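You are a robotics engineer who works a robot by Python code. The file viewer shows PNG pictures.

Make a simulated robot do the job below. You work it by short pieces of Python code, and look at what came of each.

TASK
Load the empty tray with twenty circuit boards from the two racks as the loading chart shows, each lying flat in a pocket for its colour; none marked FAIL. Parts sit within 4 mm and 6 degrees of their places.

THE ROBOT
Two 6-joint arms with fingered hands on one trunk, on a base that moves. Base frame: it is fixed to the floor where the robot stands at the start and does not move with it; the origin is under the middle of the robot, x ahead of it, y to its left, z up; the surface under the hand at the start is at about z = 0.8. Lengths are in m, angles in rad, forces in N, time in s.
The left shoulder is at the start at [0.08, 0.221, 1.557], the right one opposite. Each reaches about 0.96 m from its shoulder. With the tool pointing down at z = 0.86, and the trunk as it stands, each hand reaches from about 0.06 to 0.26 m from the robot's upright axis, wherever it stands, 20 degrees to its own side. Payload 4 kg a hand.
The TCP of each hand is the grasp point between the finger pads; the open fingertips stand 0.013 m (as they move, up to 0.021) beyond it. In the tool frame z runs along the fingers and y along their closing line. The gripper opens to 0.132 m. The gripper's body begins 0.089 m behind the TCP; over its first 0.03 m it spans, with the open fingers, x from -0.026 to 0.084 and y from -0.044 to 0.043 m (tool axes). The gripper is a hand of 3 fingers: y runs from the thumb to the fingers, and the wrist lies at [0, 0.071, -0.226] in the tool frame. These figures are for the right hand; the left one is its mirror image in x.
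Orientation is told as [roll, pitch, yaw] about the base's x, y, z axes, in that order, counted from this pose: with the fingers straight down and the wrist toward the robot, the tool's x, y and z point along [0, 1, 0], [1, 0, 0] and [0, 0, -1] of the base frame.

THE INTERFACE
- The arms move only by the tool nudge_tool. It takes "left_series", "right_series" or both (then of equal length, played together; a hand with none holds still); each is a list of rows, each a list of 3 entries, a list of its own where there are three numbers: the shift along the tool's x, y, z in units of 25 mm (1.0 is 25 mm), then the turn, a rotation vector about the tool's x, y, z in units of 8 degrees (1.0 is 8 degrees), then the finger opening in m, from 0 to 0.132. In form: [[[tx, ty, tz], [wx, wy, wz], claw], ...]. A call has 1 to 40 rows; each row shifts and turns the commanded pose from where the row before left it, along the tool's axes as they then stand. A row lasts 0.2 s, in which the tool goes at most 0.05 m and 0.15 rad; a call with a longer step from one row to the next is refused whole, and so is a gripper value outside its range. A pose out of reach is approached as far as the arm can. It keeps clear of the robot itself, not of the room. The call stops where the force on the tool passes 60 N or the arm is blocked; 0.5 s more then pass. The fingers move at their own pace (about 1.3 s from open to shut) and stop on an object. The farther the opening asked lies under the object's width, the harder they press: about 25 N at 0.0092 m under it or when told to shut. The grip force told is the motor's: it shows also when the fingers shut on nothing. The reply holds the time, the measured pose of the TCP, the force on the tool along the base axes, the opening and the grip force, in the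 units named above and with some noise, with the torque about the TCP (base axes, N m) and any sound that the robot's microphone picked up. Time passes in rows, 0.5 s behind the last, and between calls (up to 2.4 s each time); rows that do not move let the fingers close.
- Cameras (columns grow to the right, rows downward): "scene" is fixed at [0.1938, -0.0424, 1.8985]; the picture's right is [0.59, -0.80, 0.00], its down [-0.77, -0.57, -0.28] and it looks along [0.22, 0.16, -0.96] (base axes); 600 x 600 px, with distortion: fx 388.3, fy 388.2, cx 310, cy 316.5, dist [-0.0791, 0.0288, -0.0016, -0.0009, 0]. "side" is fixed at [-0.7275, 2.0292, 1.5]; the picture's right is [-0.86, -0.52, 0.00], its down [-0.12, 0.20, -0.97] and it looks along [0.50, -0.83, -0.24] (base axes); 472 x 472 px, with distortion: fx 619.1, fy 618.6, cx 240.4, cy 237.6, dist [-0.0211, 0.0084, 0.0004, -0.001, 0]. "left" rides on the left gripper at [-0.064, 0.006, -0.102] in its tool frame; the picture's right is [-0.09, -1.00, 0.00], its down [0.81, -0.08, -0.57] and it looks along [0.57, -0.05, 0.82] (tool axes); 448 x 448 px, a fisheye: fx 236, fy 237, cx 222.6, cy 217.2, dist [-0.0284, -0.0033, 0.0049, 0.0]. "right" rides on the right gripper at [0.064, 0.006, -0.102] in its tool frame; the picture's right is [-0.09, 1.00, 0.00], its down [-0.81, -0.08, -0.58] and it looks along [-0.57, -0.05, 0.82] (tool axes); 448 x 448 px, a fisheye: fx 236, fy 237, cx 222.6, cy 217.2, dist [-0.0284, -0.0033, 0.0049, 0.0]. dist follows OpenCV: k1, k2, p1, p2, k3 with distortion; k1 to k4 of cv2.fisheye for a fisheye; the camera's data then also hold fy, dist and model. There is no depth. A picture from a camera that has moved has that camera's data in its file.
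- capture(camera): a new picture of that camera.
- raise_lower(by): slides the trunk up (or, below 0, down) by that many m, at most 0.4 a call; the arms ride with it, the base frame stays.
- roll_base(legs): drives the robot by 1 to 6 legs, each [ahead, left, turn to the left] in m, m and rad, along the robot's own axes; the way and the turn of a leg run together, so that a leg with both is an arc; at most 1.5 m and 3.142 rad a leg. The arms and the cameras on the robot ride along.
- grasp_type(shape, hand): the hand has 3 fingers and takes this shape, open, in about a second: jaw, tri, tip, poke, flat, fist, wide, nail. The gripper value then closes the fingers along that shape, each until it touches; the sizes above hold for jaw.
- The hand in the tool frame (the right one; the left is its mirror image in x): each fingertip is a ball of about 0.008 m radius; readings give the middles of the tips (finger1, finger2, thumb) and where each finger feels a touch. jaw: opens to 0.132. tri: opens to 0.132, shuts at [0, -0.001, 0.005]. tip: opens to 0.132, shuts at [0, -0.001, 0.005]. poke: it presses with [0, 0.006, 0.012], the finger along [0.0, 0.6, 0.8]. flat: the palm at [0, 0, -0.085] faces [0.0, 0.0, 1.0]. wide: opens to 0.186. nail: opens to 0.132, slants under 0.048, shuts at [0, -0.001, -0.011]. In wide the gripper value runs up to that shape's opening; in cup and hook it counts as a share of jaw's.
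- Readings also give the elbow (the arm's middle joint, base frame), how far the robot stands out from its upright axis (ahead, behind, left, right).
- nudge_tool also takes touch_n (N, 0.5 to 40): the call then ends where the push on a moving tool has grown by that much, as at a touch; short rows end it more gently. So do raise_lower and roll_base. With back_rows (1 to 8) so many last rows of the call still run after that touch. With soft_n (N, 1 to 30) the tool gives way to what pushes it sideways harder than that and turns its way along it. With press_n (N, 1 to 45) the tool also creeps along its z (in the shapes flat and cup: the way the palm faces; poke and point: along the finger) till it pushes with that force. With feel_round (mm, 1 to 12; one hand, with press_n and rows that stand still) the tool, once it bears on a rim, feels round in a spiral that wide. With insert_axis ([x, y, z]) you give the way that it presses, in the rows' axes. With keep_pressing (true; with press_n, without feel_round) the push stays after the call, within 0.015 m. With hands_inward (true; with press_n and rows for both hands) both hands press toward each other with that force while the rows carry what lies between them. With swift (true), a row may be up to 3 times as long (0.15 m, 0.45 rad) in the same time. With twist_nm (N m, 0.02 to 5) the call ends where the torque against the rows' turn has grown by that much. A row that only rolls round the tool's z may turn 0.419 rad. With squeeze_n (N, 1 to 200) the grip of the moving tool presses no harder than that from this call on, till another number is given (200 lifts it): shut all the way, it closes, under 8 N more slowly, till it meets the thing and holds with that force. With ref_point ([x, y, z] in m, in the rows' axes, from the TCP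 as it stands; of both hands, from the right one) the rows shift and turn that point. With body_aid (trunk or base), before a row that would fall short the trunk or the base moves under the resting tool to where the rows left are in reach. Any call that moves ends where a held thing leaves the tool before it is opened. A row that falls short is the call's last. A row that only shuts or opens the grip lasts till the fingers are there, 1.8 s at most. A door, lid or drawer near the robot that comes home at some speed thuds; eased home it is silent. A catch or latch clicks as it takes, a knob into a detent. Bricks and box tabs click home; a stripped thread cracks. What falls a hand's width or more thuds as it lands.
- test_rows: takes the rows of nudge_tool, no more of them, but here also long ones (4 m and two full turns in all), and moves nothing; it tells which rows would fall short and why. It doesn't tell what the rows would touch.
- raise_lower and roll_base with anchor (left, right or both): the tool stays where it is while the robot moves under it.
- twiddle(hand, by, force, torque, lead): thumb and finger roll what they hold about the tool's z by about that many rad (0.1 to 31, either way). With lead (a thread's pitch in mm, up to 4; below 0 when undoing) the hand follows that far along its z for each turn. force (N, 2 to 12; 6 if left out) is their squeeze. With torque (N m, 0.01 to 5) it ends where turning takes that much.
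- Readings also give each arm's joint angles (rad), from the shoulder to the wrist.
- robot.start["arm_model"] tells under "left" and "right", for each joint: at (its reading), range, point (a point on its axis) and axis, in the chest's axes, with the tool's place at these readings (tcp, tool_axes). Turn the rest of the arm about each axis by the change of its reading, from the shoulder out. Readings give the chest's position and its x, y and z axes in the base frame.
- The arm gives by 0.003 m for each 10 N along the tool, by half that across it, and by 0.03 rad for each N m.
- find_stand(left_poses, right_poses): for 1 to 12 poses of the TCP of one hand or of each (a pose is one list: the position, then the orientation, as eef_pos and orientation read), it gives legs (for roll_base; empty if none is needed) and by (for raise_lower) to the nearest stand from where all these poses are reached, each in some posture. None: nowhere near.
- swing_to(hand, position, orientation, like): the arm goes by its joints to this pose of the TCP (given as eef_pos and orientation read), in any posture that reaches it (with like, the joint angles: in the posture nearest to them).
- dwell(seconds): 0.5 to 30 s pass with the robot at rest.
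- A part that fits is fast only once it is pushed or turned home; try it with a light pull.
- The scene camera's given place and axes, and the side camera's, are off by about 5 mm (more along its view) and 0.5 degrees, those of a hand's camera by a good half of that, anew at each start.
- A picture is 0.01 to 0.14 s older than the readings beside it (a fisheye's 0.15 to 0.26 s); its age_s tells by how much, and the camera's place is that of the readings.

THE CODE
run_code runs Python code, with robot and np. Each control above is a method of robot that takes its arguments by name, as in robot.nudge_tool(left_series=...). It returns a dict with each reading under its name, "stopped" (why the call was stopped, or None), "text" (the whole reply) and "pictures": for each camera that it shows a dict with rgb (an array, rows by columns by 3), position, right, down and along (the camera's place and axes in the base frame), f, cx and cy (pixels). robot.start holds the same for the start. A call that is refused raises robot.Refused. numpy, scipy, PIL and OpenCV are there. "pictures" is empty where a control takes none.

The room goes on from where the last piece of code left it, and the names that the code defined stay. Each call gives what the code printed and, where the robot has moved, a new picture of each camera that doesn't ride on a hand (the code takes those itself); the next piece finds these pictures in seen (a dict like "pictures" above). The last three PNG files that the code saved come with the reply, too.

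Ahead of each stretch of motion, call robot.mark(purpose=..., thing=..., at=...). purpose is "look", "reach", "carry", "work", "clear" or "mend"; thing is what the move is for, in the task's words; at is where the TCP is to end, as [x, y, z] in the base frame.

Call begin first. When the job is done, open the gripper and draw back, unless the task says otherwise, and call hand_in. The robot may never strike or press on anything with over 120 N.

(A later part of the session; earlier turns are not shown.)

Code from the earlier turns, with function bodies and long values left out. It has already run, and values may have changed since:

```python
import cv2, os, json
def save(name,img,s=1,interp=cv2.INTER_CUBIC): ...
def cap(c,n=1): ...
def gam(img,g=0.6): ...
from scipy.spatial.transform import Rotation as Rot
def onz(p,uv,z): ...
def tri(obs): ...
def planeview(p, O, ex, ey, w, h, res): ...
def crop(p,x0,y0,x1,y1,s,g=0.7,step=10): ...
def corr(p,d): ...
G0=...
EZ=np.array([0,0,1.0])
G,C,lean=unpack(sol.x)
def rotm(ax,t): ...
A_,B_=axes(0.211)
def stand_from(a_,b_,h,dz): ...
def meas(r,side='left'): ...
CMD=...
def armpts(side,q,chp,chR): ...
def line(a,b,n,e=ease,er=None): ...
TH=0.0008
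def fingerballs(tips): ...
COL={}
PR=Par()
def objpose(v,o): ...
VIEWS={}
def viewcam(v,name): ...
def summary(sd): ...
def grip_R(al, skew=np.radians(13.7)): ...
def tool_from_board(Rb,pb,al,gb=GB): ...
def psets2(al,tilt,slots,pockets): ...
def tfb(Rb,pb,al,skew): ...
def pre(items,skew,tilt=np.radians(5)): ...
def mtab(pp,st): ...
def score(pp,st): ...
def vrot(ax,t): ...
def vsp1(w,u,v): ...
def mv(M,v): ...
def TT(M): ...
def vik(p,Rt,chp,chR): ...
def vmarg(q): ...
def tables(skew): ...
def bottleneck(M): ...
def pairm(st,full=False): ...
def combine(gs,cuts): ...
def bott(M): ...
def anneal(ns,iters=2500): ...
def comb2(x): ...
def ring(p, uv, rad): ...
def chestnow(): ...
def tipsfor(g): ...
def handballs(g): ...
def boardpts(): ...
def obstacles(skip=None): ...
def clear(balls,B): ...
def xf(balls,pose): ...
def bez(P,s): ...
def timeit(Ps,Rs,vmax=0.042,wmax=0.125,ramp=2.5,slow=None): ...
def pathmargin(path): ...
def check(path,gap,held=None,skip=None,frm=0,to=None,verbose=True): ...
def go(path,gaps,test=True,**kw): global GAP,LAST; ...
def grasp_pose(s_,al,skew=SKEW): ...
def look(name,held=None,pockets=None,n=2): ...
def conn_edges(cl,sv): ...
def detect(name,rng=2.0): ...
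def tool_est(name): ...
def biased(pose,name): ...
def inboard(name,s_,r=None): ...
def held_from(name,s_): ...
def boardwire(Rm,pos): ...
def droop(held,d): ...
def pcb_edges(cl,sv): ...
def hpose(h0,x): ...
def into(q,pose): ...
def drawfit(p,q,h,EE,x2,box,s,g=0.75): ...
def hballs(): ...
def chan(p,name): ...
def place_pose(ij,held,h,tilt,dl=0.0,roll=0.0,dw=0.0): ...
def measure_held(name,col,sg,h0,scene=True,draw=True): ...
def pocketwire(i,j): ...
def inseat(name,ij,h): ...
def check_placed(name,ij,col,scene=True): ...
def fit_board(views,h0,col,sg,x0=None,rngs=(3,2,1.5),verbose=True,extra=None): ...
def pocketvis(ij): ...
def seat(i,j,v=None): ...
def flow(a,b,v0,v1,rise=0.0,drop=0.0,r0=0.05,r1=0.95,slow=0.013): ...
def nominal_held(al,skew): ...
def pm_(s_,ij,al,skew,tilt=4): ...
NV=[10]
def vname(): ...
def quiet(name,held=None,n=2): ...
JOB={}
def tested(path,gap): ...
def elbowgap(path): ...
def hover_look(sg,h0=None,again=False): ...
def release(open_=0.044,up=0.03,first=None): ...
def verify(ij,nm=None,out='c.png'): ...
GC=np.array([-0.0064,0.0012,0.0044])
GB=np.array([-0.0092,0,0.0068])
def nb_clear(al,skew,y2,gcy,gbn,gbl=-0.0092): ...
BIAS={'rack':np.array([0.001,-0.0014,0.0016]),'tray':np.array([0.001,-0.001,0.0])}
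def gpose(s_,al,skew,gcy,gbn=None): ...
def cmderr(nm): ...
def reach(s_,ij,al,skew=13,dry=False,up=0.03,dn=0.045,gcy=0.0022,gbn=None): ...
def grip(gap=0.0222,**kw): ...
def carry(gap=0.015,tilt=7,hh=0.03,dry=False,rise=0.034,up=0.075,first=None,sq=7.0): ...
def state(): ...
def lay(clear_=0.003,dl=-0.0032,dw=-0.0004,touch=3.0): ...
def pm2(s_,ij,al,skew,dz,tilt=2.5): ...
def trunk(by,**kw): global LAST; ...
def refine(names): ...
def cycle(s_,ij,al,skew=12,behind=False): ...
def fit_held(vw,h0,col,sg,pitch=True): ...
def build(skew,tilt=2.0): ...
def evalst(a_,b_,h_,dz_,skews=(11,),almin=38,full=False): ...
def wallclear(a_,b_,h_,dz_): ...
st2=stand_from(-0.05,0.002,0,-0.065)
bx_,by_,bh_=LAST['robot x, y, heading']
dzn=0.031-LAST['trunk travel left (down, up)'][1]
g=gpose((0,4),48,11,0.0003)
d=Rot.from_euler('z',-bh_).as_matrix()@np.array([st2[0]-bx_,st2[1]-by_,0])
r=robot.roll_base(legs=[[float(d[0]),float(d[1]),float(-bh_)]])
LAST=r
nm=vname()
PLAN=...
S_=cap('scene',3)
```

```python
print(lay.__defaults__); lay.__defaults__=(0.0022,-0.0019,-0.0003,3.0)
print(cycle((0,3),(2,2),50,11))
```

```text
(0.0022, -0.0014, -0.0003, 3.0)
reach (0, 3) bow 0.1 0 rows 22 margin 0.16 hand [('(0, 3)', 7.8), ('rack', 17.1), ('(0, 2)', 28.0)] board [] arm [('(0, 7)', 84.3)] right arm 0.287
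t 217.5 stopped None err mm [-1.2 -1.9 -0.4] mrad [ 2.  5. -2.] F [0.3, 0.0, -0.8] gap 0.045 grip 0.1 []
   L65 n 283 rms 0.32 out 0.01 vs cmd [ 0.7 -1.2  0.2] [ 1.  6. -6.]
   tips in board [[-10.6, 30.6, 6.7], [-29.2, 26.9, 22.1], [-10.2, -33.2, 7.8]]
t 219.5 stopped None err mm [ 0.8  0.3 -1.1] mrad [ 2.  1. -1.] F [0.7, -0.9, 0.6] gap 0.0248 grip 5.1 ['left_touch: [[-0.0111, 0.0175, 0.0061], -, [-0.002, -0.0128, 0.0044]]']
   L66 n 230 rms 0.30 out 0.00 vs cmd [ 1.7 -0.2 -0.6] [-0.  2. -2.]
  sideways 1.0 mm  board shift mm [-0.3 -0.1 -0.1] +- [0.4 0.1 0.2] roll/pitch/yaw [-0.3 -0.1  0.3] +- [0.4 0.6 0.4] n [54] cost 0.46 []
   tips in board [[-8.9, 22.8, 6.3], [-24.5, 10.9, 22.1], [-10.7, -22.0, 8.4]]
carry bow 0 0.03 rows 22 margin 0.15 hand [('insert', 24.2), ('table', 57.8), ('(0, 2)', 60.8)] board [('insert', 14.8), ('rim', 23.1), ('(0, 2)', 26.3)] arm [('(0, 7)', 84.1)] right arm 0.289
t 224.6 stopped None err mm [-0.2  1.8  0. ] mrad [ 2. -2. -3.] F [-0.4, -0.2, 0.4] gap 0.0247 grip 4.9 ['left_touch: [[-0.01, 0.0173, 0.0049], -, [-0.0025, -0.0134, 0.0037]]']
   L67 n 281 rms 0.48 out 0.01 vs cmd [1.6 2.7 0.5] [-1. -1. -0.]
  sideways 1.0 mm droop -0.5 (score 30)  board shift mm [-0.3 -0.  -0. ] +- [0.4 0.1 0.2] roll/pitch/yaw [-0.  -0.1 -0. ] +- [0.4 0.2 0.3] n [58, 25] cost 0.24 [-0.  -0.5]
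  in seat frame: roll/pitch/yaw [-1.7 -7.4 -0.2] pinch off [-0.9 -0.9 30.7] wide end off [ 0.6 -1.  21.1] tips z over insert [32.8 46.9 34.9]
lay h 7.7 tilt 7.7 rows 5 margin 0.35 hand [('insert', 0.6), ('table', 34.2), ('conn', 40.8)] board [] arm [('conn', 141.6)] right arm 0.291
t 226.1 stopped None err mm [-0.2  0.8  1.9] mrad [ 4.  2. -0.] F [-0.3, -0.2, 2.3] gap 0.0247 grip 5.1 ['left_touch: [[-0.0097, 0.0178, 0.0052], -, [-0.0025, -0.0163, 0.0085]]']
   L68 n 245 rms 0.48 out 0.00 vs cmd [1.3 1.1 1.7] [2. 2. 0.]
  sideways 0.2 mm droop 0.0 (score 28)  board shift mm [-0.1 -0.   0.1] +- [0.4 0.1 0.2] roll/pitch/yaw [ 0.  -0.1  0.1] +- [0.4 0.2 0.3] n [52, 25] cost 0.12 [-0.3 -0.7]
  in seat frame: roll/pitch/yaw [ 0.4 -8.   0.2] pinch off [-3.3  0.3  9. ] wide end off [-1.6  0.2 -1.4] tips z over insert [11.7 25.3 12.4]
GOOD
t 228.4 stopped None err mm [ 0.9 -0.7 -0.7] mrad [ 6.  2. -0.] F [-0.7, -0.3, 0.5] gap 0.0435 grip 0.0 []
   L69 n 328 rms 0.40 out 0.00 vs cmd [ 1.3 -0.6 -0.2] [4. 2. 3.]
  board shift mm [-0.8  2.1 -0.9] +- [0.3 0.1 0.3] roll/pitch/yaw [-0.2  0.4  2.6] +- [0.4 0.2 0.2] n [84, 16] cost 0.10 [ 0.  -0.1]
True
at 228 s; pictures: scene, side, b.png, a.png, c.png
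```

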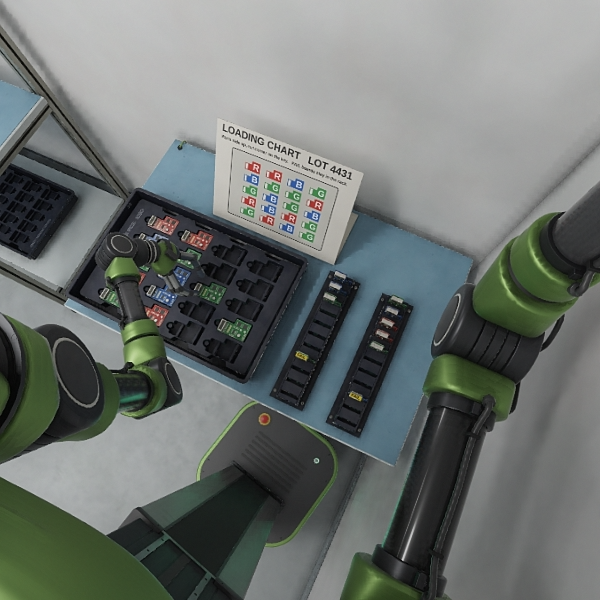

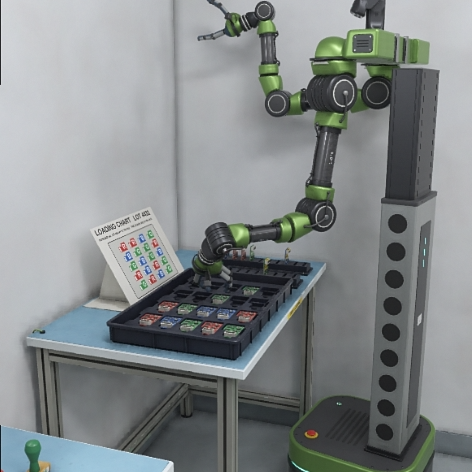

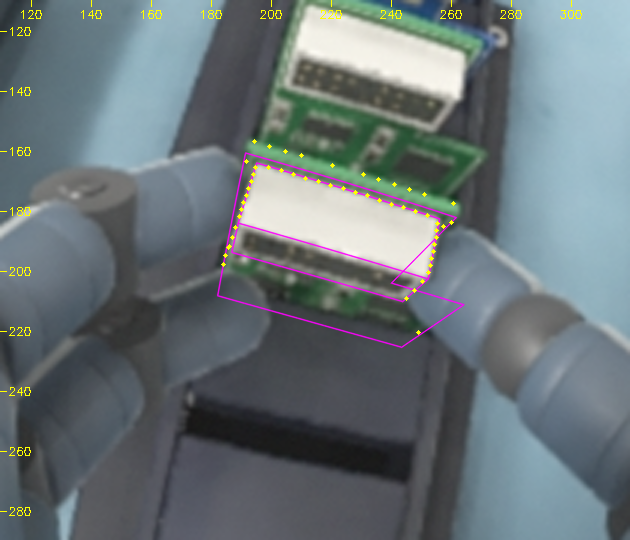

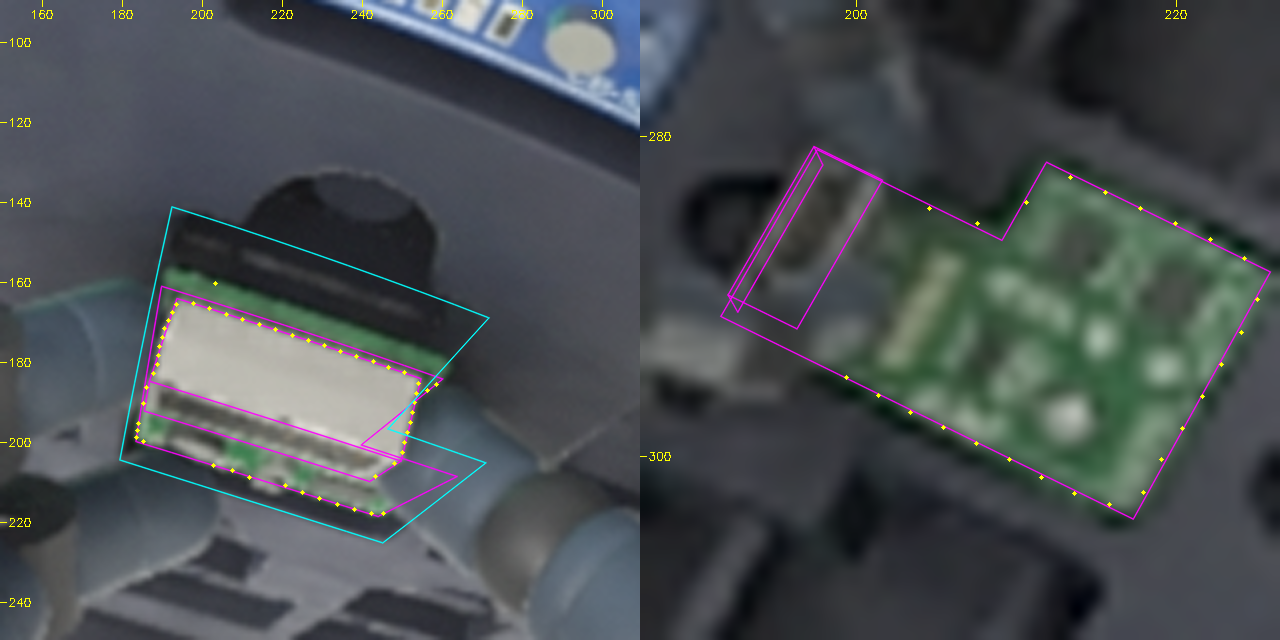

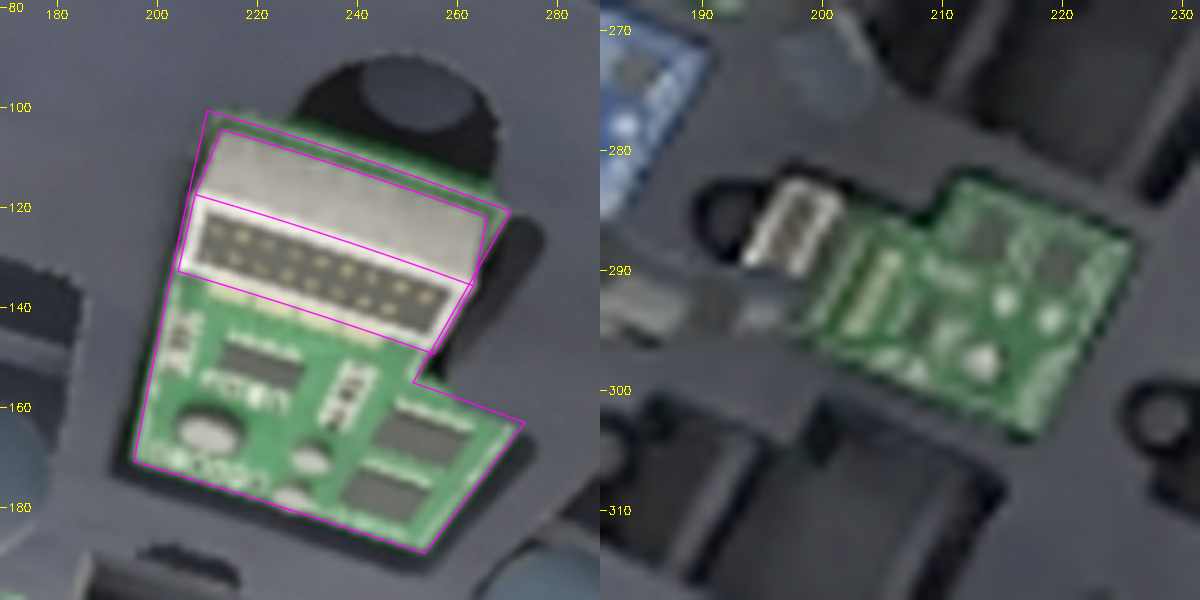

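```python
lay.__defaults__=(0.003,-0.0019,-0.0005,3.0)
print(cycle((0,2),(1,2),52,11))
```

```text
reach (0, 2) bow 0 0 rows 22 margin 0.18 hand [('(0, 2)', 7.4), ('rack', 17.3), ('conn', 26.9)] board [] arm [('(0, 7)', 72.1)] right arm 0.289
t 233.1 stopped None err mm [ 0.1 -0.9  0.9] mrad [ 3.  5. -1.] F [-0.1, -0.7, -0.7] gap 0.0461 grip 0.1 []
   L70 n 219 rms 0.42 out 0.00 vs cmd [ 1.5 -0.3  2.7] [ 2.  4. -3.]
   tips in board [[-7.8, 31.7, 5.3], [-26.3, 27.3, 20.2], [-6.7, -32.8, 6.5]]
t 235.0 stopped None err mm [ 0.3 -0.1  0.3] mrad [ 5.  9. -6.] F [0.0, -0.3, 0.1] gap 0.0254 grip 4.4 ['left_touch: [[-0.0108, 0.0166, 0.0058], -, [-0.0004, -0.0147, 0.0039]]']
   L71 n 195 rms 0.45 out 0.01 vs cmd [ 1.  -0.1  0.8] [ 4. 10. -6.]
  sideways 0.0 mm  board shift mm [-0.2 -0.  -0.1] +- [0.4 0.1 0.2] roll/pitch/yaw [-0.6 -0.  -0.4] +- [0.5 0.7 0.4] n [49] cost 0.32 []
   tips in board [[-9.2, 21.4, 7.1], [-27.2, 10.1, 21.5], [-12.0, -23.3, 8.7]]
carry bow 0 0.03 rows 22 margin 0.18 hand [('insert', 24.7), ('conn', 29.6), ('(0, 1)', 58.2)] board [('insert', 14.7), ('rim', 22.2), ('(0, 1)', 24.3)] arm [('(0, 7)', 69.3)] right arm 0.291
t 236.6 stopped stopped in row 7 (left hand): the held thing left the tool; the commanded pose is now the measured one err mm [ 115.9 -333.1   55.3] mrad [ 1323.  -885. -1191.] F [0.3, -0.2, -0.4] gap 0.0175 grip 5.3 []
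Traceback (most recent call last):
  File "code93", line 2, in <module>
    print(cycle((0,2),(1,2),52,11))
          ~~~~~^^^^^^^^^^^^^^^^^^^
  File "code75", line 4, in cycle
    else: reach(s_,ij,al,skew=skew,gcy=0.0012); grip(0.015,squeeze_n=5); JOB['h']=droop(JOB['h'],np.radians(1.5)); carry(sq=5,tilt=8)
                                                                                                                   ~~~~~^^^^^^^^^^^^^
  File "code64", line 23, in carry
    r=go(path,gap,test=False,squeeze_n=sq); assert not r['stopped']
                                                   ^^^^^^^^^^^^^^^^
AssertionError
at 237 s; pictures: scene, side, b.png
```

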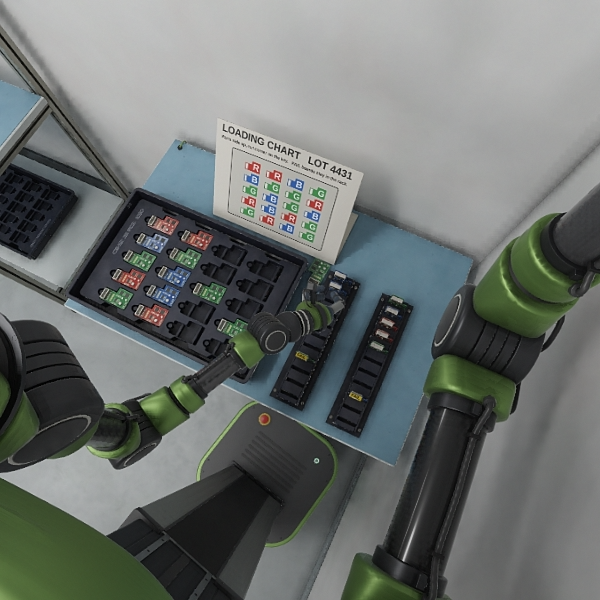

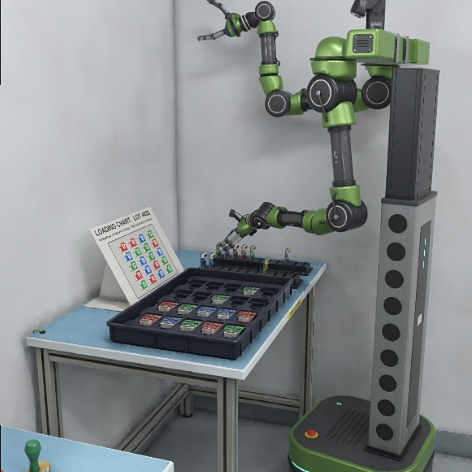

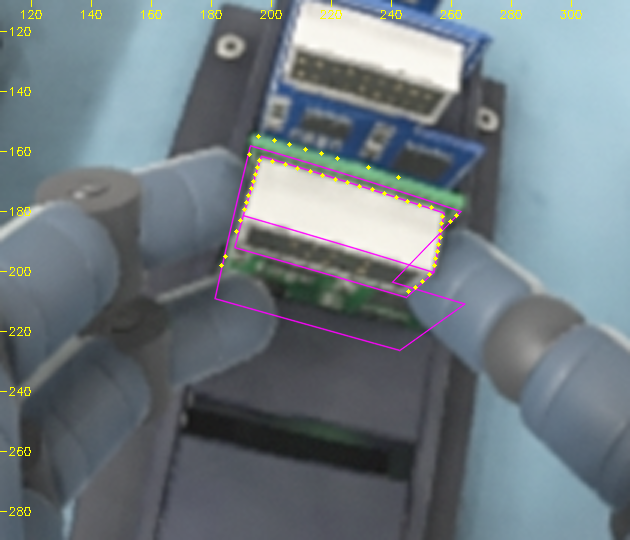

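```python
print(LAST['text'])
S_=cap('scene',4); D_=cap('side',4); L_=cap('left',3)
save('a.png',crop(S_,285,235,375,325,11)); save('b.png',crop(D_,185,215,305,295,8)); save('c.png',crop(L_,0,0,448,448,2))
```

```text
time: 236.6
left_eef_pos: [0.4881, 0.1269, 0.9324]
left_orientation: [-0.828, 0.198, 1.976]
left_contact_force: [0.3, -0.2, -0.4]
left_ft_torque: [-0.02, 0.02, -0.03]
left_finger_gap: 0.0175
left_gripper_force: 5.3
left_shape: tip
left_fingertips: [[-0.0115, 0.0168, 0.0037], [0.0117, 0.0135, 0.0048], [-0.0003, -0.0141, 0.0024]]
left_joint angles: [-0.232, -0.293, 0.0, 1.822, 0.635, -0.438, 1.548]
left_elbow: [-0.039, 0.2311, 1.1222]
right_eef_pos: [0.6894, -0.0643, 1.7655]
right_orientation: [2.306, -1.265, -2.067]
right_contact_force: [0.1, -0.3, -0.1]
right_ft_torque: [-0.02, 0.03, 0.0]
right_finger_gap: 0.132
right_gripper_force: 0.0
right_shape: jaw
right_fingertips: [[0.0123, 0.0742, 0.0049], [-0.0115, 0.0736, 0.0053], [-0.0001, -0.075, 0.0041]]
right_joint angles: [-0.223, 1.358, 0.0, 1.71, 0.154, -1.97, 0.241]
right_elbow: [0.3993, -0.146, 1.4454]
left joints allow a turn about the tool's z of: [5.585, -0.349]
trunk travel left (down, up): [-0.744, 0.096]
robot x, y, heading: [-0.0489, -0.0083, -0.002]
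stands out: [0.765, 0.29, 0.308, 0.306]
chest position: [-0.0448, -0.0059, 1.4916]
chest axes: [[1.0, -0.0009, -0.0026], [0.0009, 1.0, -0.0003], [0.0026, 0.0003, 1.0]]
stopped in row 7 (left hand): the held thing left the tool; the commanded pose is now the measured one
at 237 s; pictures: a.png, b.png, c.png
```

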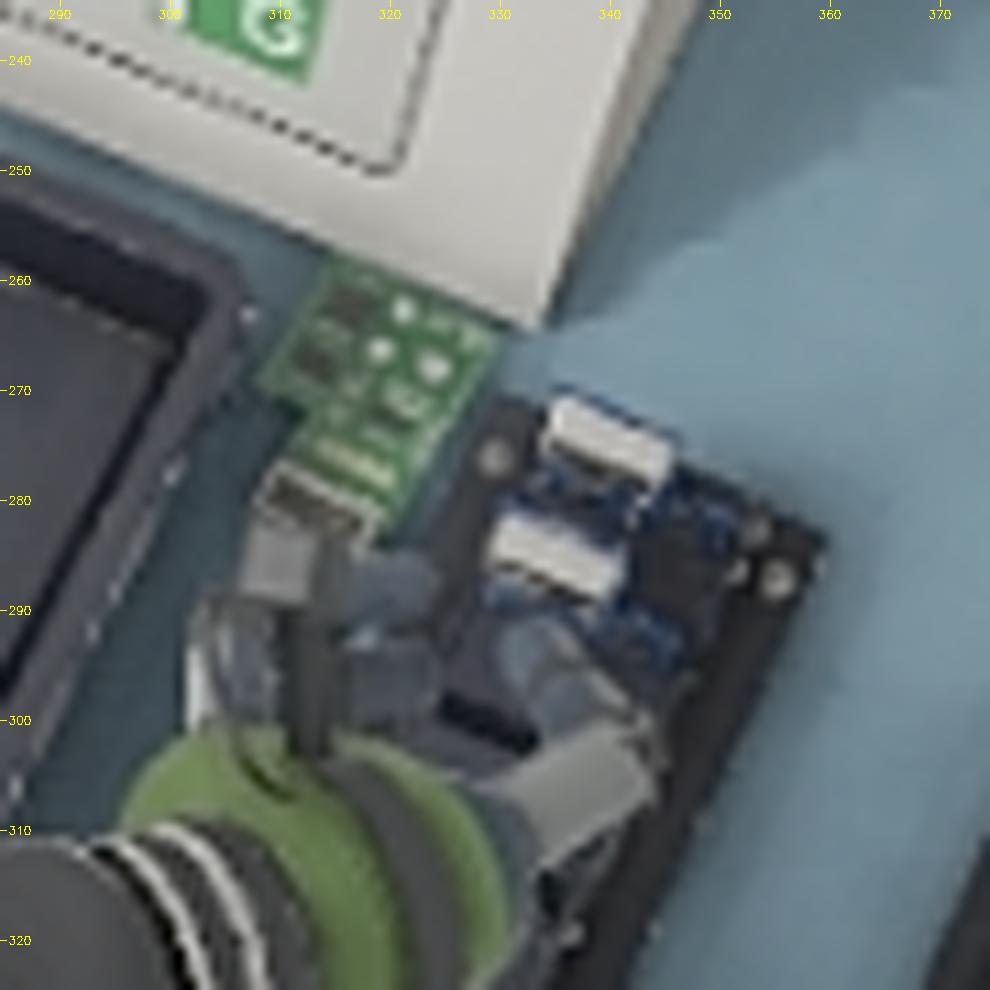

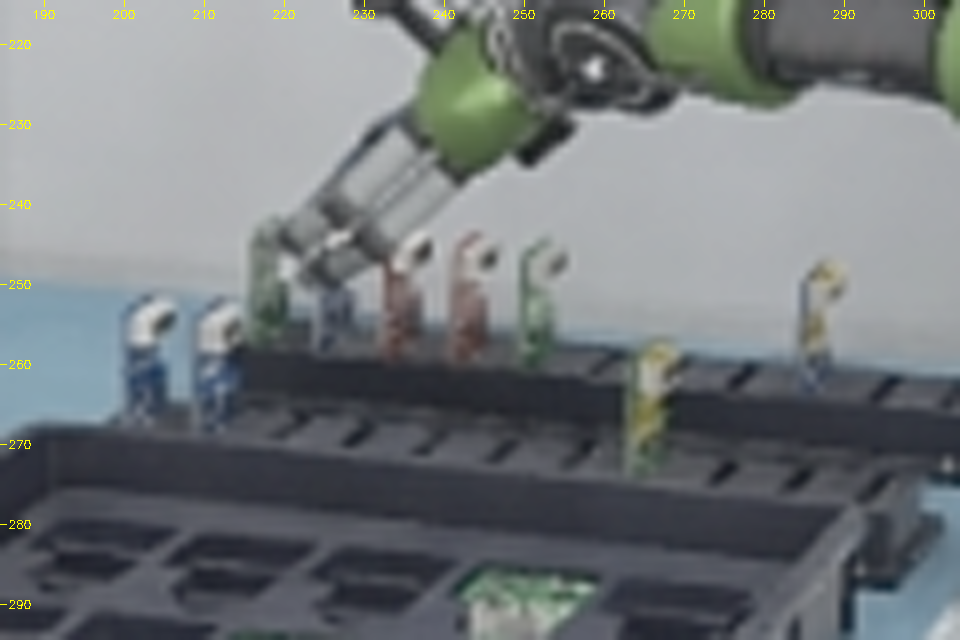

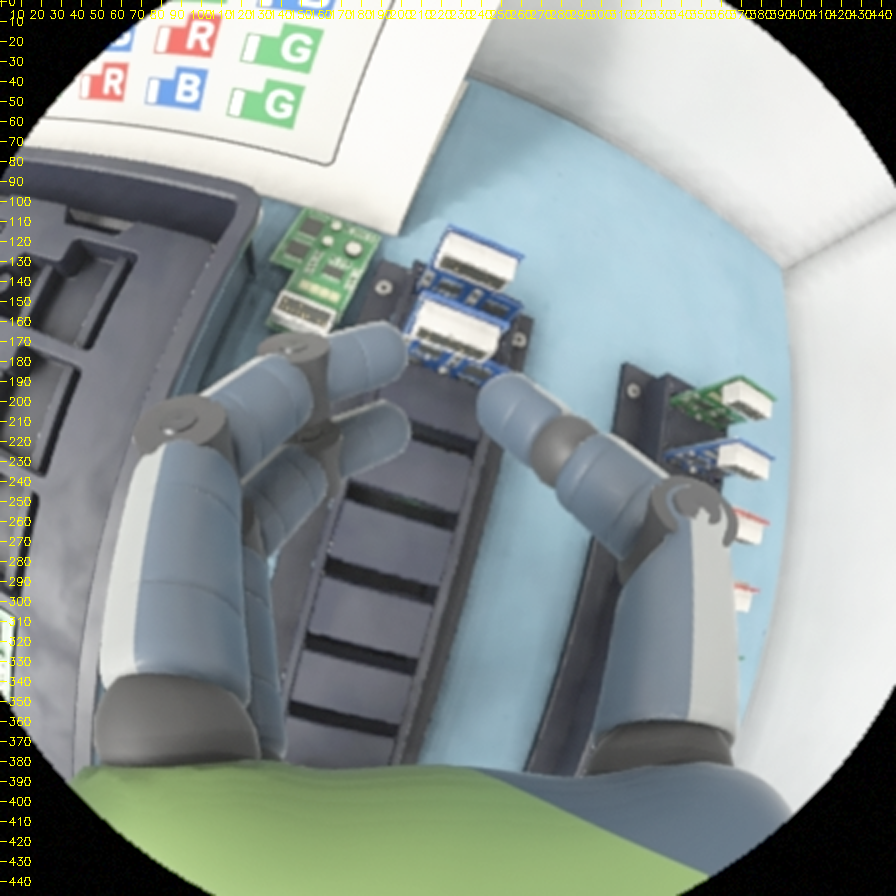

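```python
GAP=0.015
nm=vname(); quiet(nm); VF=nm
p=VIEWS[nm]['p']; qL_=viewcam(PR.v,nm); qS_=corr(S_,PR.v['m_scene'])
g=gpose((0,2),52,11,0.0012); print('moved since grasp',((CMD['left'][0]-g[0])*1000).round(1),np.degrees(Rot.from_matrix(CMD['left'][1]@g[1].T).as_rotvec()).round(1))
print(A_,B_,GB,GC,TH)
```

```text
L72 n 175 rms 0.69 out 0.01 vs cmd [-2.2  1.3  1.8] [-8.  0.  9.]
moved since grasp [-3.7  5.9 52.4] [-3.9  2.5  3.5]
[0.9778 0.2094 0.    ] [-0.2094  0.9778  0.    ] [-0.0092  0.      0.0068] [-0.0064  0.0012  0.0044] 0.0008
at 237 s; pictures: none, as the robot has not moved
```

```python
pe,Re=tool_est(VF)
ms=[(S_,qS_),(p,qL_)]
# corners: wide end left, wide end right, shoulder left
for nme,us,ul in (('wl',(314.3,257.5),(152,103)),('wr',(330.3,265),(191.5,117.5)),('sh',(307.7,269.3),(135.5,131))):
    X,e=tri([(qS_,np.array(us,float)),(qL_,np.array(ul,float))]); print(nme,round(X@A_,4),round(X@B_,4),round(X[2],4),e)
for z in (0.80,0.805):
    for us,ul in (((314.3,257.5),(152,103)),((330.3,265),(191.5,117.5)),((307.7,269.3),(135.5,131))):
        a=onz(qS_,np.array(us,float),z); b=onz(qL_,np.array(ul,float),z); print(z,round(a@A_,4),round(a@B_,4),round(b@A_,4),round(b@B_,4))
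for o in (('tray',),('rack',0),('rack',1)):
    Rm,pp_=objpose(PR.v,o); print(o,round(pp_@A_,4),round(pp_@B_,4),round(pp_[2],4),(np.array([A_,B_,EZ])@Rm).round(3).tolist())
print([k for k in PR.v if not k.startswith('v_') and not k.startswith('b')]); print(G0 if isinstance(G0,dict) else None, G if isinstance(G,dict) else None)
save('c.png',crop(p,100,70,260,230,6))
```

```text
wl 0.6349 0.1164 0.8112 [array([0.2, 0. ]), array([-0.6,  0. ])]
wr 0.6329 0.0632 0.8107 [array([-0., -0.]), array([0.1, 0. ])]
sh 0.5938 0.1194 0.8054 [array([ 0.2, -0.1]), array([-0.6,  0.2])]
0.8 0.6393 0.1191 0.6432 0.1191
0.8 0.6373 0.0646 0.6405 0.0641
0.8 0.5954 0.1209 0.5972 0.1205
0.805 0.6372 0.1182 0.6396 0.1176
0.805 0.6353 0.0639 0.637 0.0637
0.805 0.5935 0.12 0.5945 0.119
('tray',) 0.2417 0.1827 0.8366 [[0.001, -1.0, 0.0], [1.0, 0.001, 0.0], [0.0, 0.0, 1.0]]
('rack', 0) 0.592 0.0178 0.8912 [[0.0, -0.002, -1.0], [0.0, 1.0, -0.002], [1.0, 0.0, 0.0]]
('rack', 1) 0.5923 -0.1526 0.8912 [[0.0, -0.002, -1.0], [0.0, 1.0, -0.002], [1.0, 0.0, 0.0]]
['sh', 'rack0', 'rack1', 'rz', 'tray', 'rth', 'm_scene', 'm_side', 'm_left', 'm_right']
{'r0x': 0.41, 'r0y': 0.095, 'r0p': 0.2, 'r1x': 0.44, 'r1y': -0.075, 'r1p': 0.2, 'zs': 0.81, 'La': 0.372, 'Lb': 0.088, 'pitch': 0.036, 'a0': 0.18, 'bl': 0.026, 'tabw': 0.036, 'W': 0.052, 'zt': 0.89, 'zsh': 0.85, 'cd': 0.011, 'cw': 0.032, 'cz': 0.0, 'tx': 0.2, 'ty': 0.25, 'tp': 0.2, 'tz': 0.825, 'pa': 0.064, 'pb': 0.105, 'pw': 0.056, 'pl': 0.08, 'pls': 0.045, 'ptw': 0.04, 'da': 0.02, 'db': 0.08, 'dz': -0.004} {'r0x': np.float64(0.4020177210351159), 'r0y': np.float64(0.09753749660573588), 'r0p': np.float64(0.21044198141474724), 'r1x': np.float64(0.4368227376841077), 'r1y': np.float64(-0.06859150018792519), 'r1p': np.float64(0.2128405255926108), 'zs': np.float64(0.8122458145002404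), 'La': np.float64(0.3712249267619009), 'Lb': np.float64(0.09156586030835856), 'pitch': np.float64(0.035840968027395566), 'a0': np.float64(0.1791384225298907), 'bl': np.float64(0.02362049379876071), 'tabw': np.float64(0.03542869270817198), 'W': np.float64(0.052055231496886734), 'zt': np.float64(0.8944619160733658), 'zsh': np.float64(0.8555812516554997), 'cd': np.float64(0.011819356932471865), 'cw': np.float64(0.03087907460558631), 'cz': np.float64(-0.0025791094674174233), 'tx': np.float64(0.19895597584841018), 'ty': np.float64(0.23114272306573058), 'tp': np.float64(0.20996124958287615), 'tz': np.float64(0.8381254208783234), 'pa': np.float64(0.06583745230664506), 'pb': np.float64(0.1206314780294286), 'pw': np.float64(0.05518136272831185), 'pl': np.float64(0.08809353526763763), 'pls': np.float64(0.04992778596626855), 'ptw': np.float64(0.03772699618340984), 'da': np.float64(0.019633101840429785), 'db': np.float64(0.09646350402980483), 'dz': np.float64(-0.006788221780901611)}
at 237 s; pictures: c.png
```

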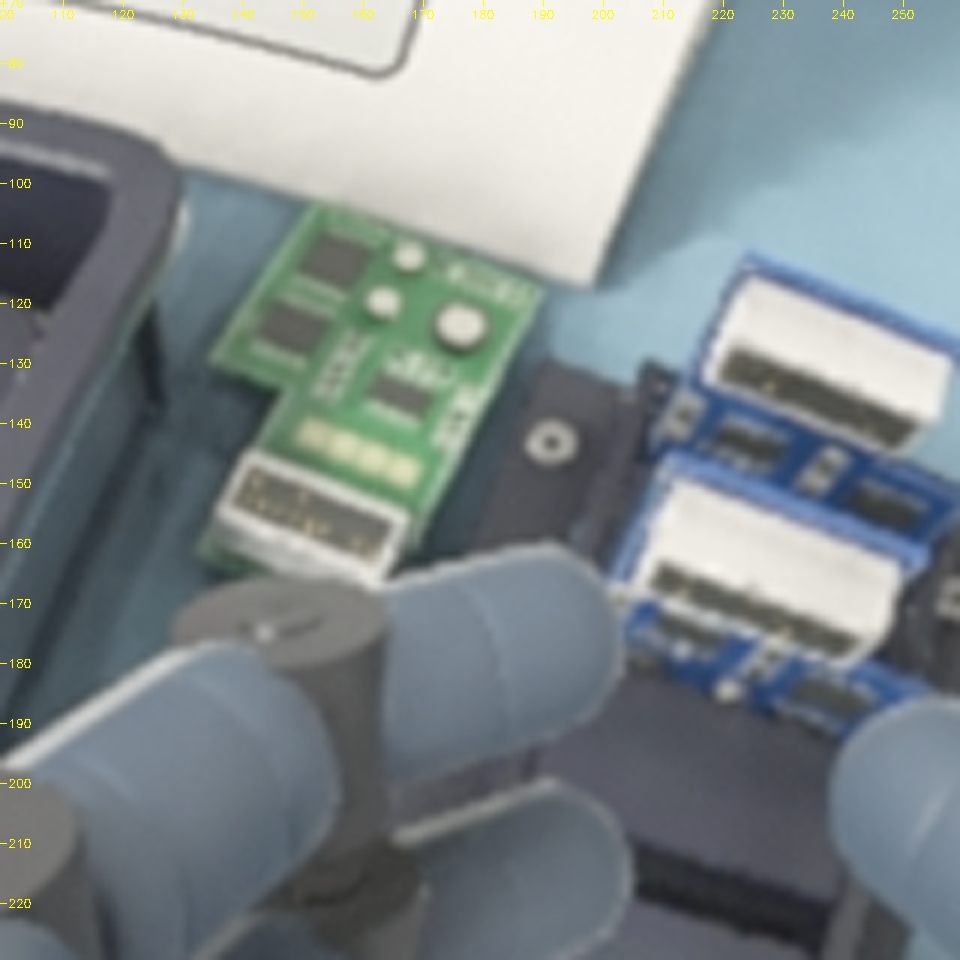

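```python
Rb0=np.array([-A_,-B_,EZ]).T@rotm([0,0,1],np.radians(-2)); pb0=A_*0.5555+B_*0.086+EZ*0.804
X,rad=armpts('left',LAST['left_joint angles'],*chestnow())
vw=[(p,qL_,xf(fingerballs(LAST['left_fingertips']),(pe,Re)),0),(S_,qS_,np.r_[xf(hballs(),(pe,Re)),np.c_[X,rad+0.008][:24]],0.3)]
hF,x,EE,sd=fit_board(vw,(Rb0,pb0),'G',np.r_[0.005,0.005,0.004,np.radians([3,3,4])],rngs=(6,4,3,2))
T3=np.array([A_,B_,EZ]); print(T3@hF[1],(T3@hF[0]).round(3))
ims=[drawfit(p,qL_,hF,EE[0],x[6:8],np.array([110,80,210,180]),6),drawfit(S_,qS_,hF,EE[1],x[8:10],np.array([298,250,338,290]),15)]
save('a.png',np.concatenate(ims,1))
def topv(pp_,q,z,a0=0.42,a1=0.68,b0=-0.04,b1=0.2,res=0.0004):
    d=dict(q); d['rgb']=pp_['rgb']; im=gam(planeview(d,A_*a1+B_*b1+EZ*z,-B_,-A_,b1-b0,a1-a0,res),0.6).copy()
    for a in np.arange(np.ceil(a0/0.02)*0.02,a1,0.02):
        r_=int((a1-a)/res); cv2.putText(im,'%.2f'%a,(2,r_+4),0,0.35,(255,255,0),1)
        for b in np.arange(np.ceil(b0/0.02)*0.02,b1,0.02): cv2.drawMarker(im,(int((b1-b)/res),r_),(255,255,0),cv2.MARKER_CROSS,4,1)
    for b in np.arange(np.ceil(b0/0.02)*0.02,b1,0.02): cv2.putText(im,'%.2f'%b,(int((b1-b)/res)-14,10),0,0.35,(255,255,0),1)
    return im
S0=seen['scene']
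save('b.png',np.concatenate([topv(p,qL_,0.804),topv(S_,qS_,0.804)],1))
print([k for k in VIEWS][:20])
```

```text
board shift mm [1.8 0.  9.8] +- [0.7 0.4 1.5] roll/pitch/yaw [-2.  -6.4 -0.6] +- [0.9 0.5 0.4] n [73, 18] cost 0.16 [-0.   0.3]
[0.553  0.0864 0.8149] [[-0.993 -0.047  0.11 ]
 [ 0.043 -0.998 -0.039]
 [ 0.112 -0.034  0.993]]
['L0', 'R0', 'S0', 'S1', 'L1', 'L2', 'S2', 'L3', 'L4', 'L5', 'L6', 'L7', 'L8', 'L9', 'L11', 'L12', 'L13', 'L14', 'L15', 'L16']
at 237 s; pictures: a.png, b.png
```

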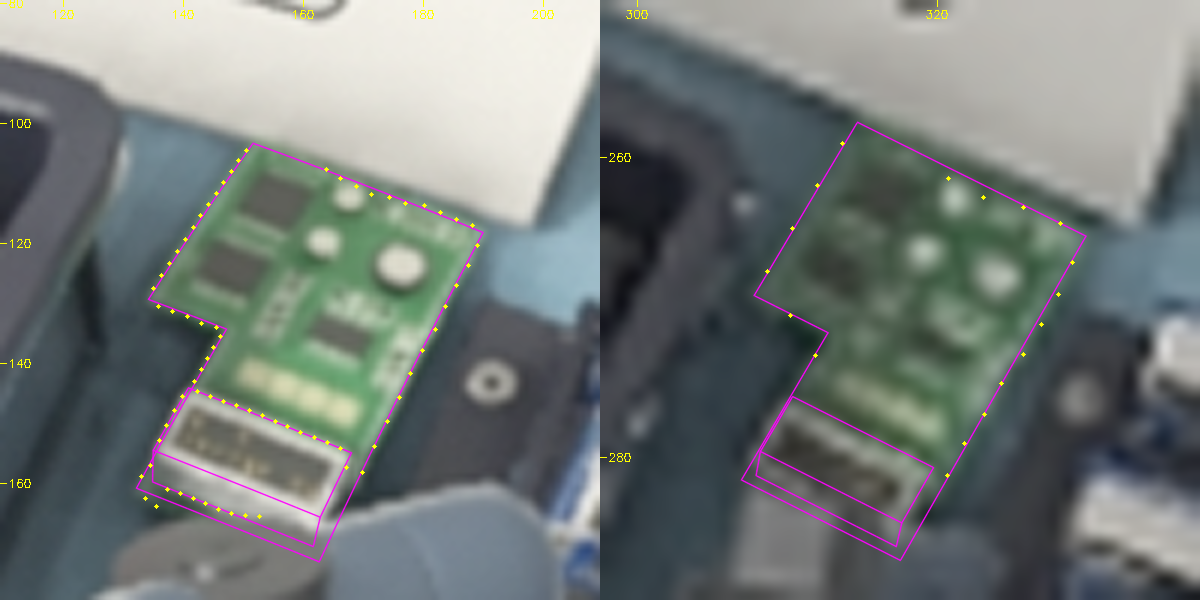

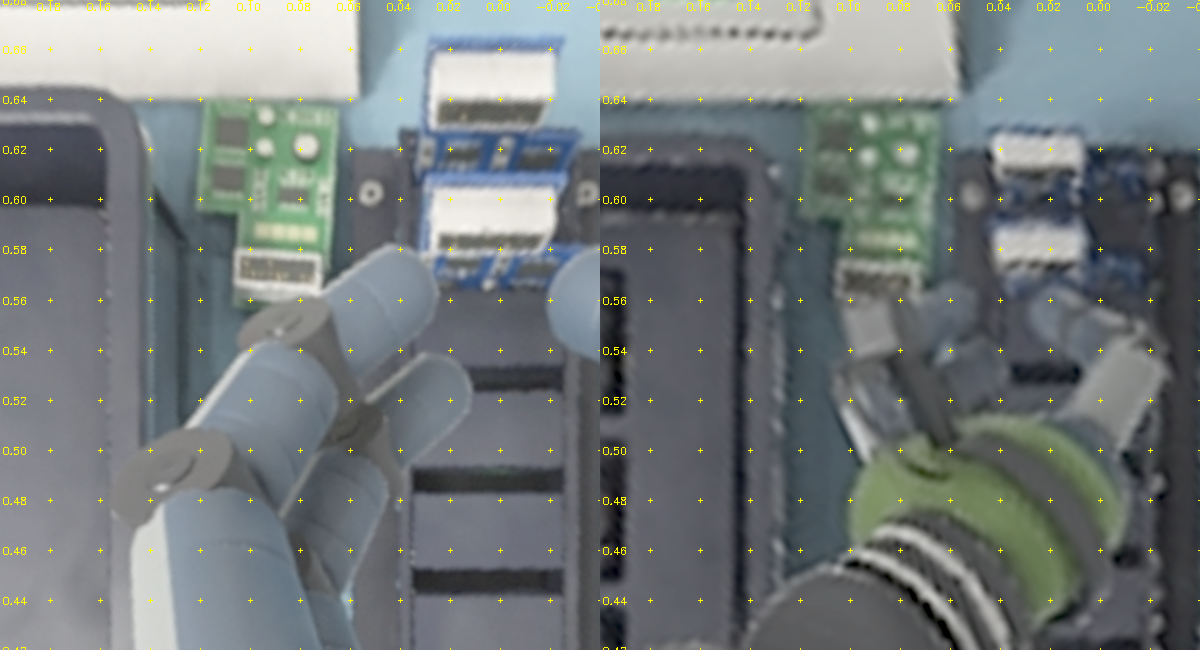

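```python
for z0 in (0.802,0.805,0.808,0.811):
    pb0=A_*0.556+B_*0.086+EZ*z0
    h,x,EE,sd=fit_board(vw,(Rb0,pb0),'G',np.r_[0.005,0.005,0.0005,np.radians([0.2,0.2,4])],rngs=(4,3,2)); print(z0,T3@h[1])
print({k:PR.v[k] for k in PR.v if k.startswith('b')})
print('cam',T3@qL_['position'])
```

```text
  board shift mm [-2.9 -2.7  0.4] +- [0.3 0.3 0.5] roll/pitch/yaw [-0.  -0.1 -1.3] +- [0.2 0.2 0.4] n [66, 21] cost 0.88 [0.  0.7]
0.802 [0.559  0.0888 0.8024]
  board shift mm [-1.6 -1.9  0.4] +- [0.3 0.3 0.5] roll/pitch/yaw [-0.  -0.1 -1.4] +- [0.2 0.2 0.4] n [65, 20] cost 0.72 [0.  0.5]
0.805 [0.5577 0.0881 0.8054]
  board shift mm [-0.2 -1.2  0.2] +- [0.3 0.3 0.5] roll/pitch/yaw [ 0.  -0.1 -1.3] +- [0.2 0.2 0.4] n [65, 20] cost 0.62 [-0.   0.5]
0.808 [0.5562 0.0874 0.8083]
  board shift mm [ 1.2 -0.5  0.1] +- [0.3 0.3 0.5] roll/pitch/yaw [ 0.  -0.1 -1.4] +- [0.2 0.2 0.4] n [62, 20] cost 0.47 [-0.1  0.4]
0.811 [0.5548 0.0868 0.8111]
{'b0_0': array([0.0001, 0.0001]), 'b0_1': array([-0.0003, -0.    ]), 'b0_2': array([-0.0004,  0.0001]), 'b0_3': array([-0.    ,  0.0001]), 'b0_4': array([-0.0001, -0.    ]), 'b0_5': array([ 0.0001, -0.0001]), 'b0_6': array([ 0., -0.]), 'b0_7': array([0., 0.]), 'b0_8': array([-0., -0.]), 'b0_9': array([ 0., -0.]), 'b0_10': array([ 0.0003, -0.0001]), 'b1_0': array([0.    , 0.0001]), 'b1_1': array([-0.0001,  0.    ]), 'b1_2': array([0.0001, 0.    ]), 'b1_3': array([0.0001, 0.0001]), 'b1_4': array([0.0002, 0.0001]), 'b1_5': array([0.0001, 0.0001]), 'b1_6': array([0.0001, 0.0001]), 'b1_7': array([-0.0002,  0.0001]), 'b1_8': array([0., 0.]), 'b1_9': array([ 0.0001, -0.0002]), 'b1_10': array([ 0.0002, -0.0003])}
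cam [0.4663 0.0454 1.0447]
at 237 s; pictures: none, as the robot has not moved
```

```python
print([ (s_,ij,[(al,pm2(s_,ij,al,12,0,2.0)) for al in (50,52,55)]) for s_,ij in (((0,1),(0,2)),((0,0),(4,2)))])
s_,ij,al,skew=(0,1),(0,2),52,12
JOB.clear(); JOB.update(s=s_,ij=ij,al=al,skew=skew,col=COL[s_],gcy=0.0012,gbn=None)
g=gpose(s_,al,skew,0.0003); g=(g[0]-BIAS['rack'],g[1]); c0=CMD['left']
top=(g[0]+EZ*0.03-A_*0.004,g[1])
path=line(c0,top,3,lambda s:s**1.3)+line(top,g,3,lambda s:1-(1-s)**1.4)
c=check(path,0.046); print(tested(path,0.046)); print(check(path[:3],0.02))
assert c[1]>0.003
robot.mark(purpose='reach',thing='blue circuit board in the left rack',at=g[0].tolist())
r=go(path,0.046,test=False); assert not r['stopped']
nm=vname(); quiet(nm); JOB['v']=nm; print('   tips in board',inboard(nm,s_).tolist()); VF2=nm
save('c.png',crop(VIEWS[nm]['p'],0,0,448,448,2))
```

```text
[((0, 1), (0, 2), [(50, (0.25, 0.27)), (52, (0.21, 0.26)), (55, (0.17, 0.25))]), ((0, 0), (4, 2), [(50, (0.28, 0.34)), (52, (0.25, 0.36)), (55, (0.21, 0.39))])]
rows 6 margin 0.22 hand [('(0, 1)', 7.5), ('rack', 16.1), ('(0, 0)', 27.1)] board [] arm [('(0, 7)', 72.3)] right arm 0.291
(True, 'every row is in reach')
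rows 3 margin 0.26 hand [('(0, 1)', 5.4), ('(0, 0)', 33.1), ('rack', 48.1)] board [] arm [('(0, 7)', 94.0)] right arm 0.291
(np.float64(0.2621235697803336), np.float64(0.005400026468305919), 9, np.float64(0.09402035594639924))
t 238.3 stopped None err mm [ 1.5  1.1 -1.5] mrad [ 2. -3. -3.] F [0.2, -0.2, -0.5] gap 0.0458 grip 0.0 []
   L73 n 148 rms 0.48 out 0.01 vs cmd [0.5 0.3 0.6] [ 4. -6. -2.]
   tips in board [[-10.0, 31.2, 7.2], [-29.8, 27.1, 21.6], [-9.0, -33.0, 6.2]]
at 238 s; pictures: scene, side, c.png
```

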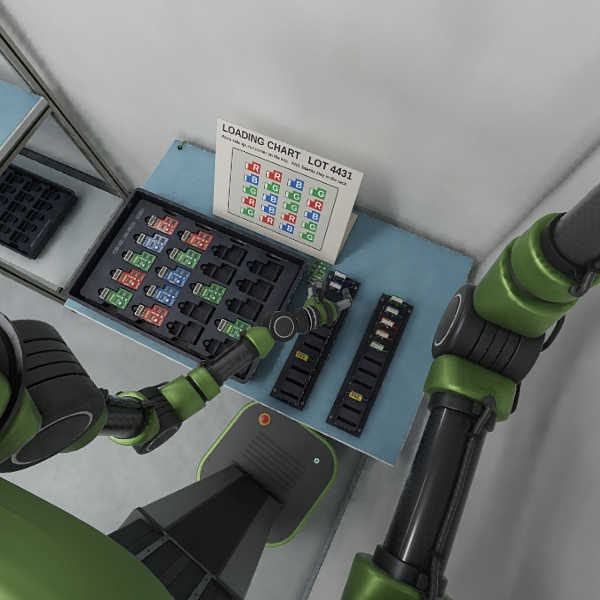

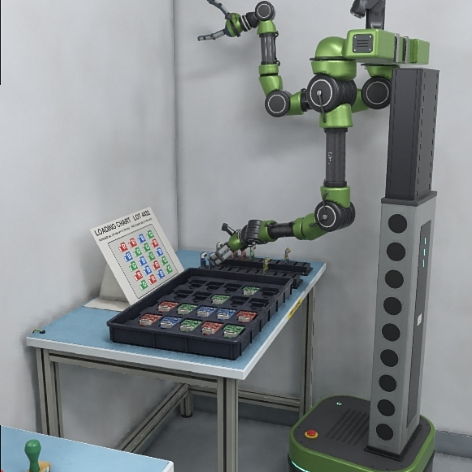

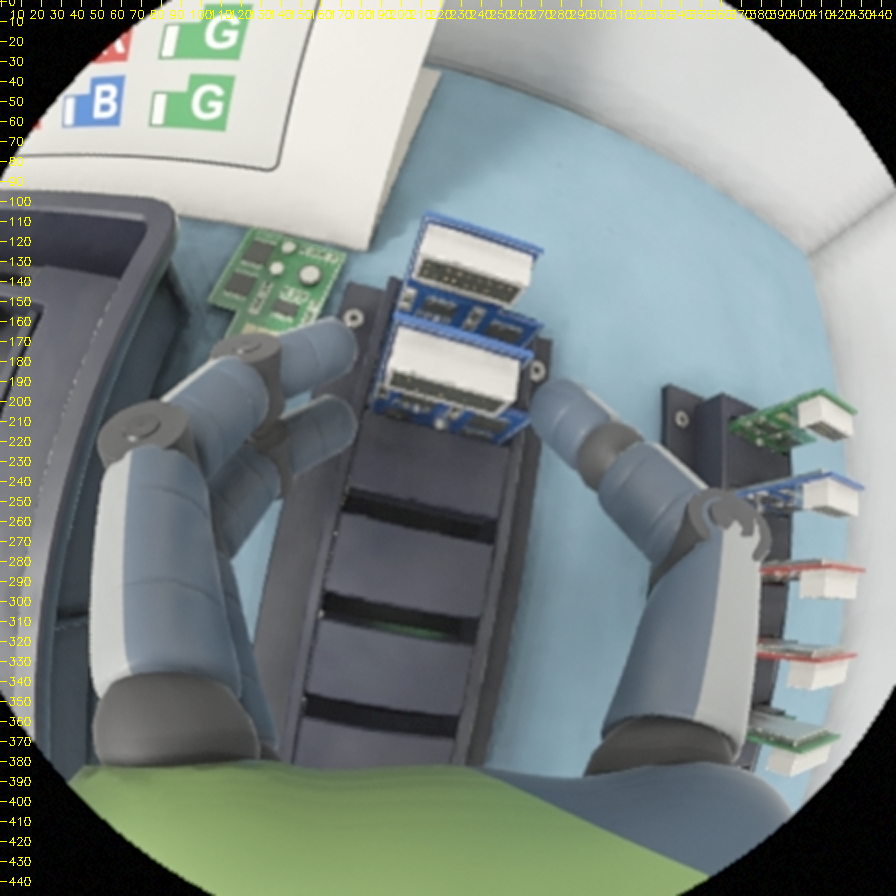

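```python
GOFF=np.array([0.0008,0,-0.0002])
def gpose(s_,al,skew,gcy,gbn=None):
    Rb,pb=objpose(PR.v,('b',)+s_); Rt=Rb@grip_R(np.radians(al),np.radians(skew)); gc=GC.copy(); gc[1]=gcy; gb=GB+GOFF
    if gbn: gb[2]=gbn
    return pb+Rb@gb-Rt@gc,Rt
def contacts(h):
    t=LAST.get('left_touch'); return [None if a is None else ((np.array(a)-h[1])@h[0]*1000).round(1).tolist() for a in t]
grip(0.015,squeeze_n=5); print('contacts in board',contacts(held_from('L%d'%(NV[0] if isinstance(NV,list) else NV),JOB['s'])) if False else '')
nm=list(VIEWS)[-1]; print(nm,contacts(held_from(nm,JOB['s'])))
```

```text
t 240.3 stopped None err mm [-0.  -1.2 -0.3] mrad [ 2. -2. -5.] F [-0.1, -0.1, 0.8] gap 0.0229 grip 5.0 ['left_touch: [[-0.0093, 0.0174, 0.006], -, [-0.0019, -0.0131, 0.0049]]']
   L74 n 126 rms 0.32 out 0.00 vs cmd [ 1.  -0.4 -0.2] [ 0.  0. -6.]
  sideways 0.2 mm  board shift mm [-0.4 -0.1 -0.2] +- [0.4 0.1 0.2] roll/pitch/yaw [-0.5  0.1  0. ] +- [0.5 0.6 0.4] n [52] cost 0.38 []
   tips in board [[-9.0, 21.6, 6.9], [-25.8, 10.0, 22.3], [-10.1, -22.9, 8.9]]
contacts in board 
L74 [[-10.8, 15.6, 5.2], None, [-10.7, -15.7, 6.8]]
at 240 s; pictures: scene, side, b.png
```

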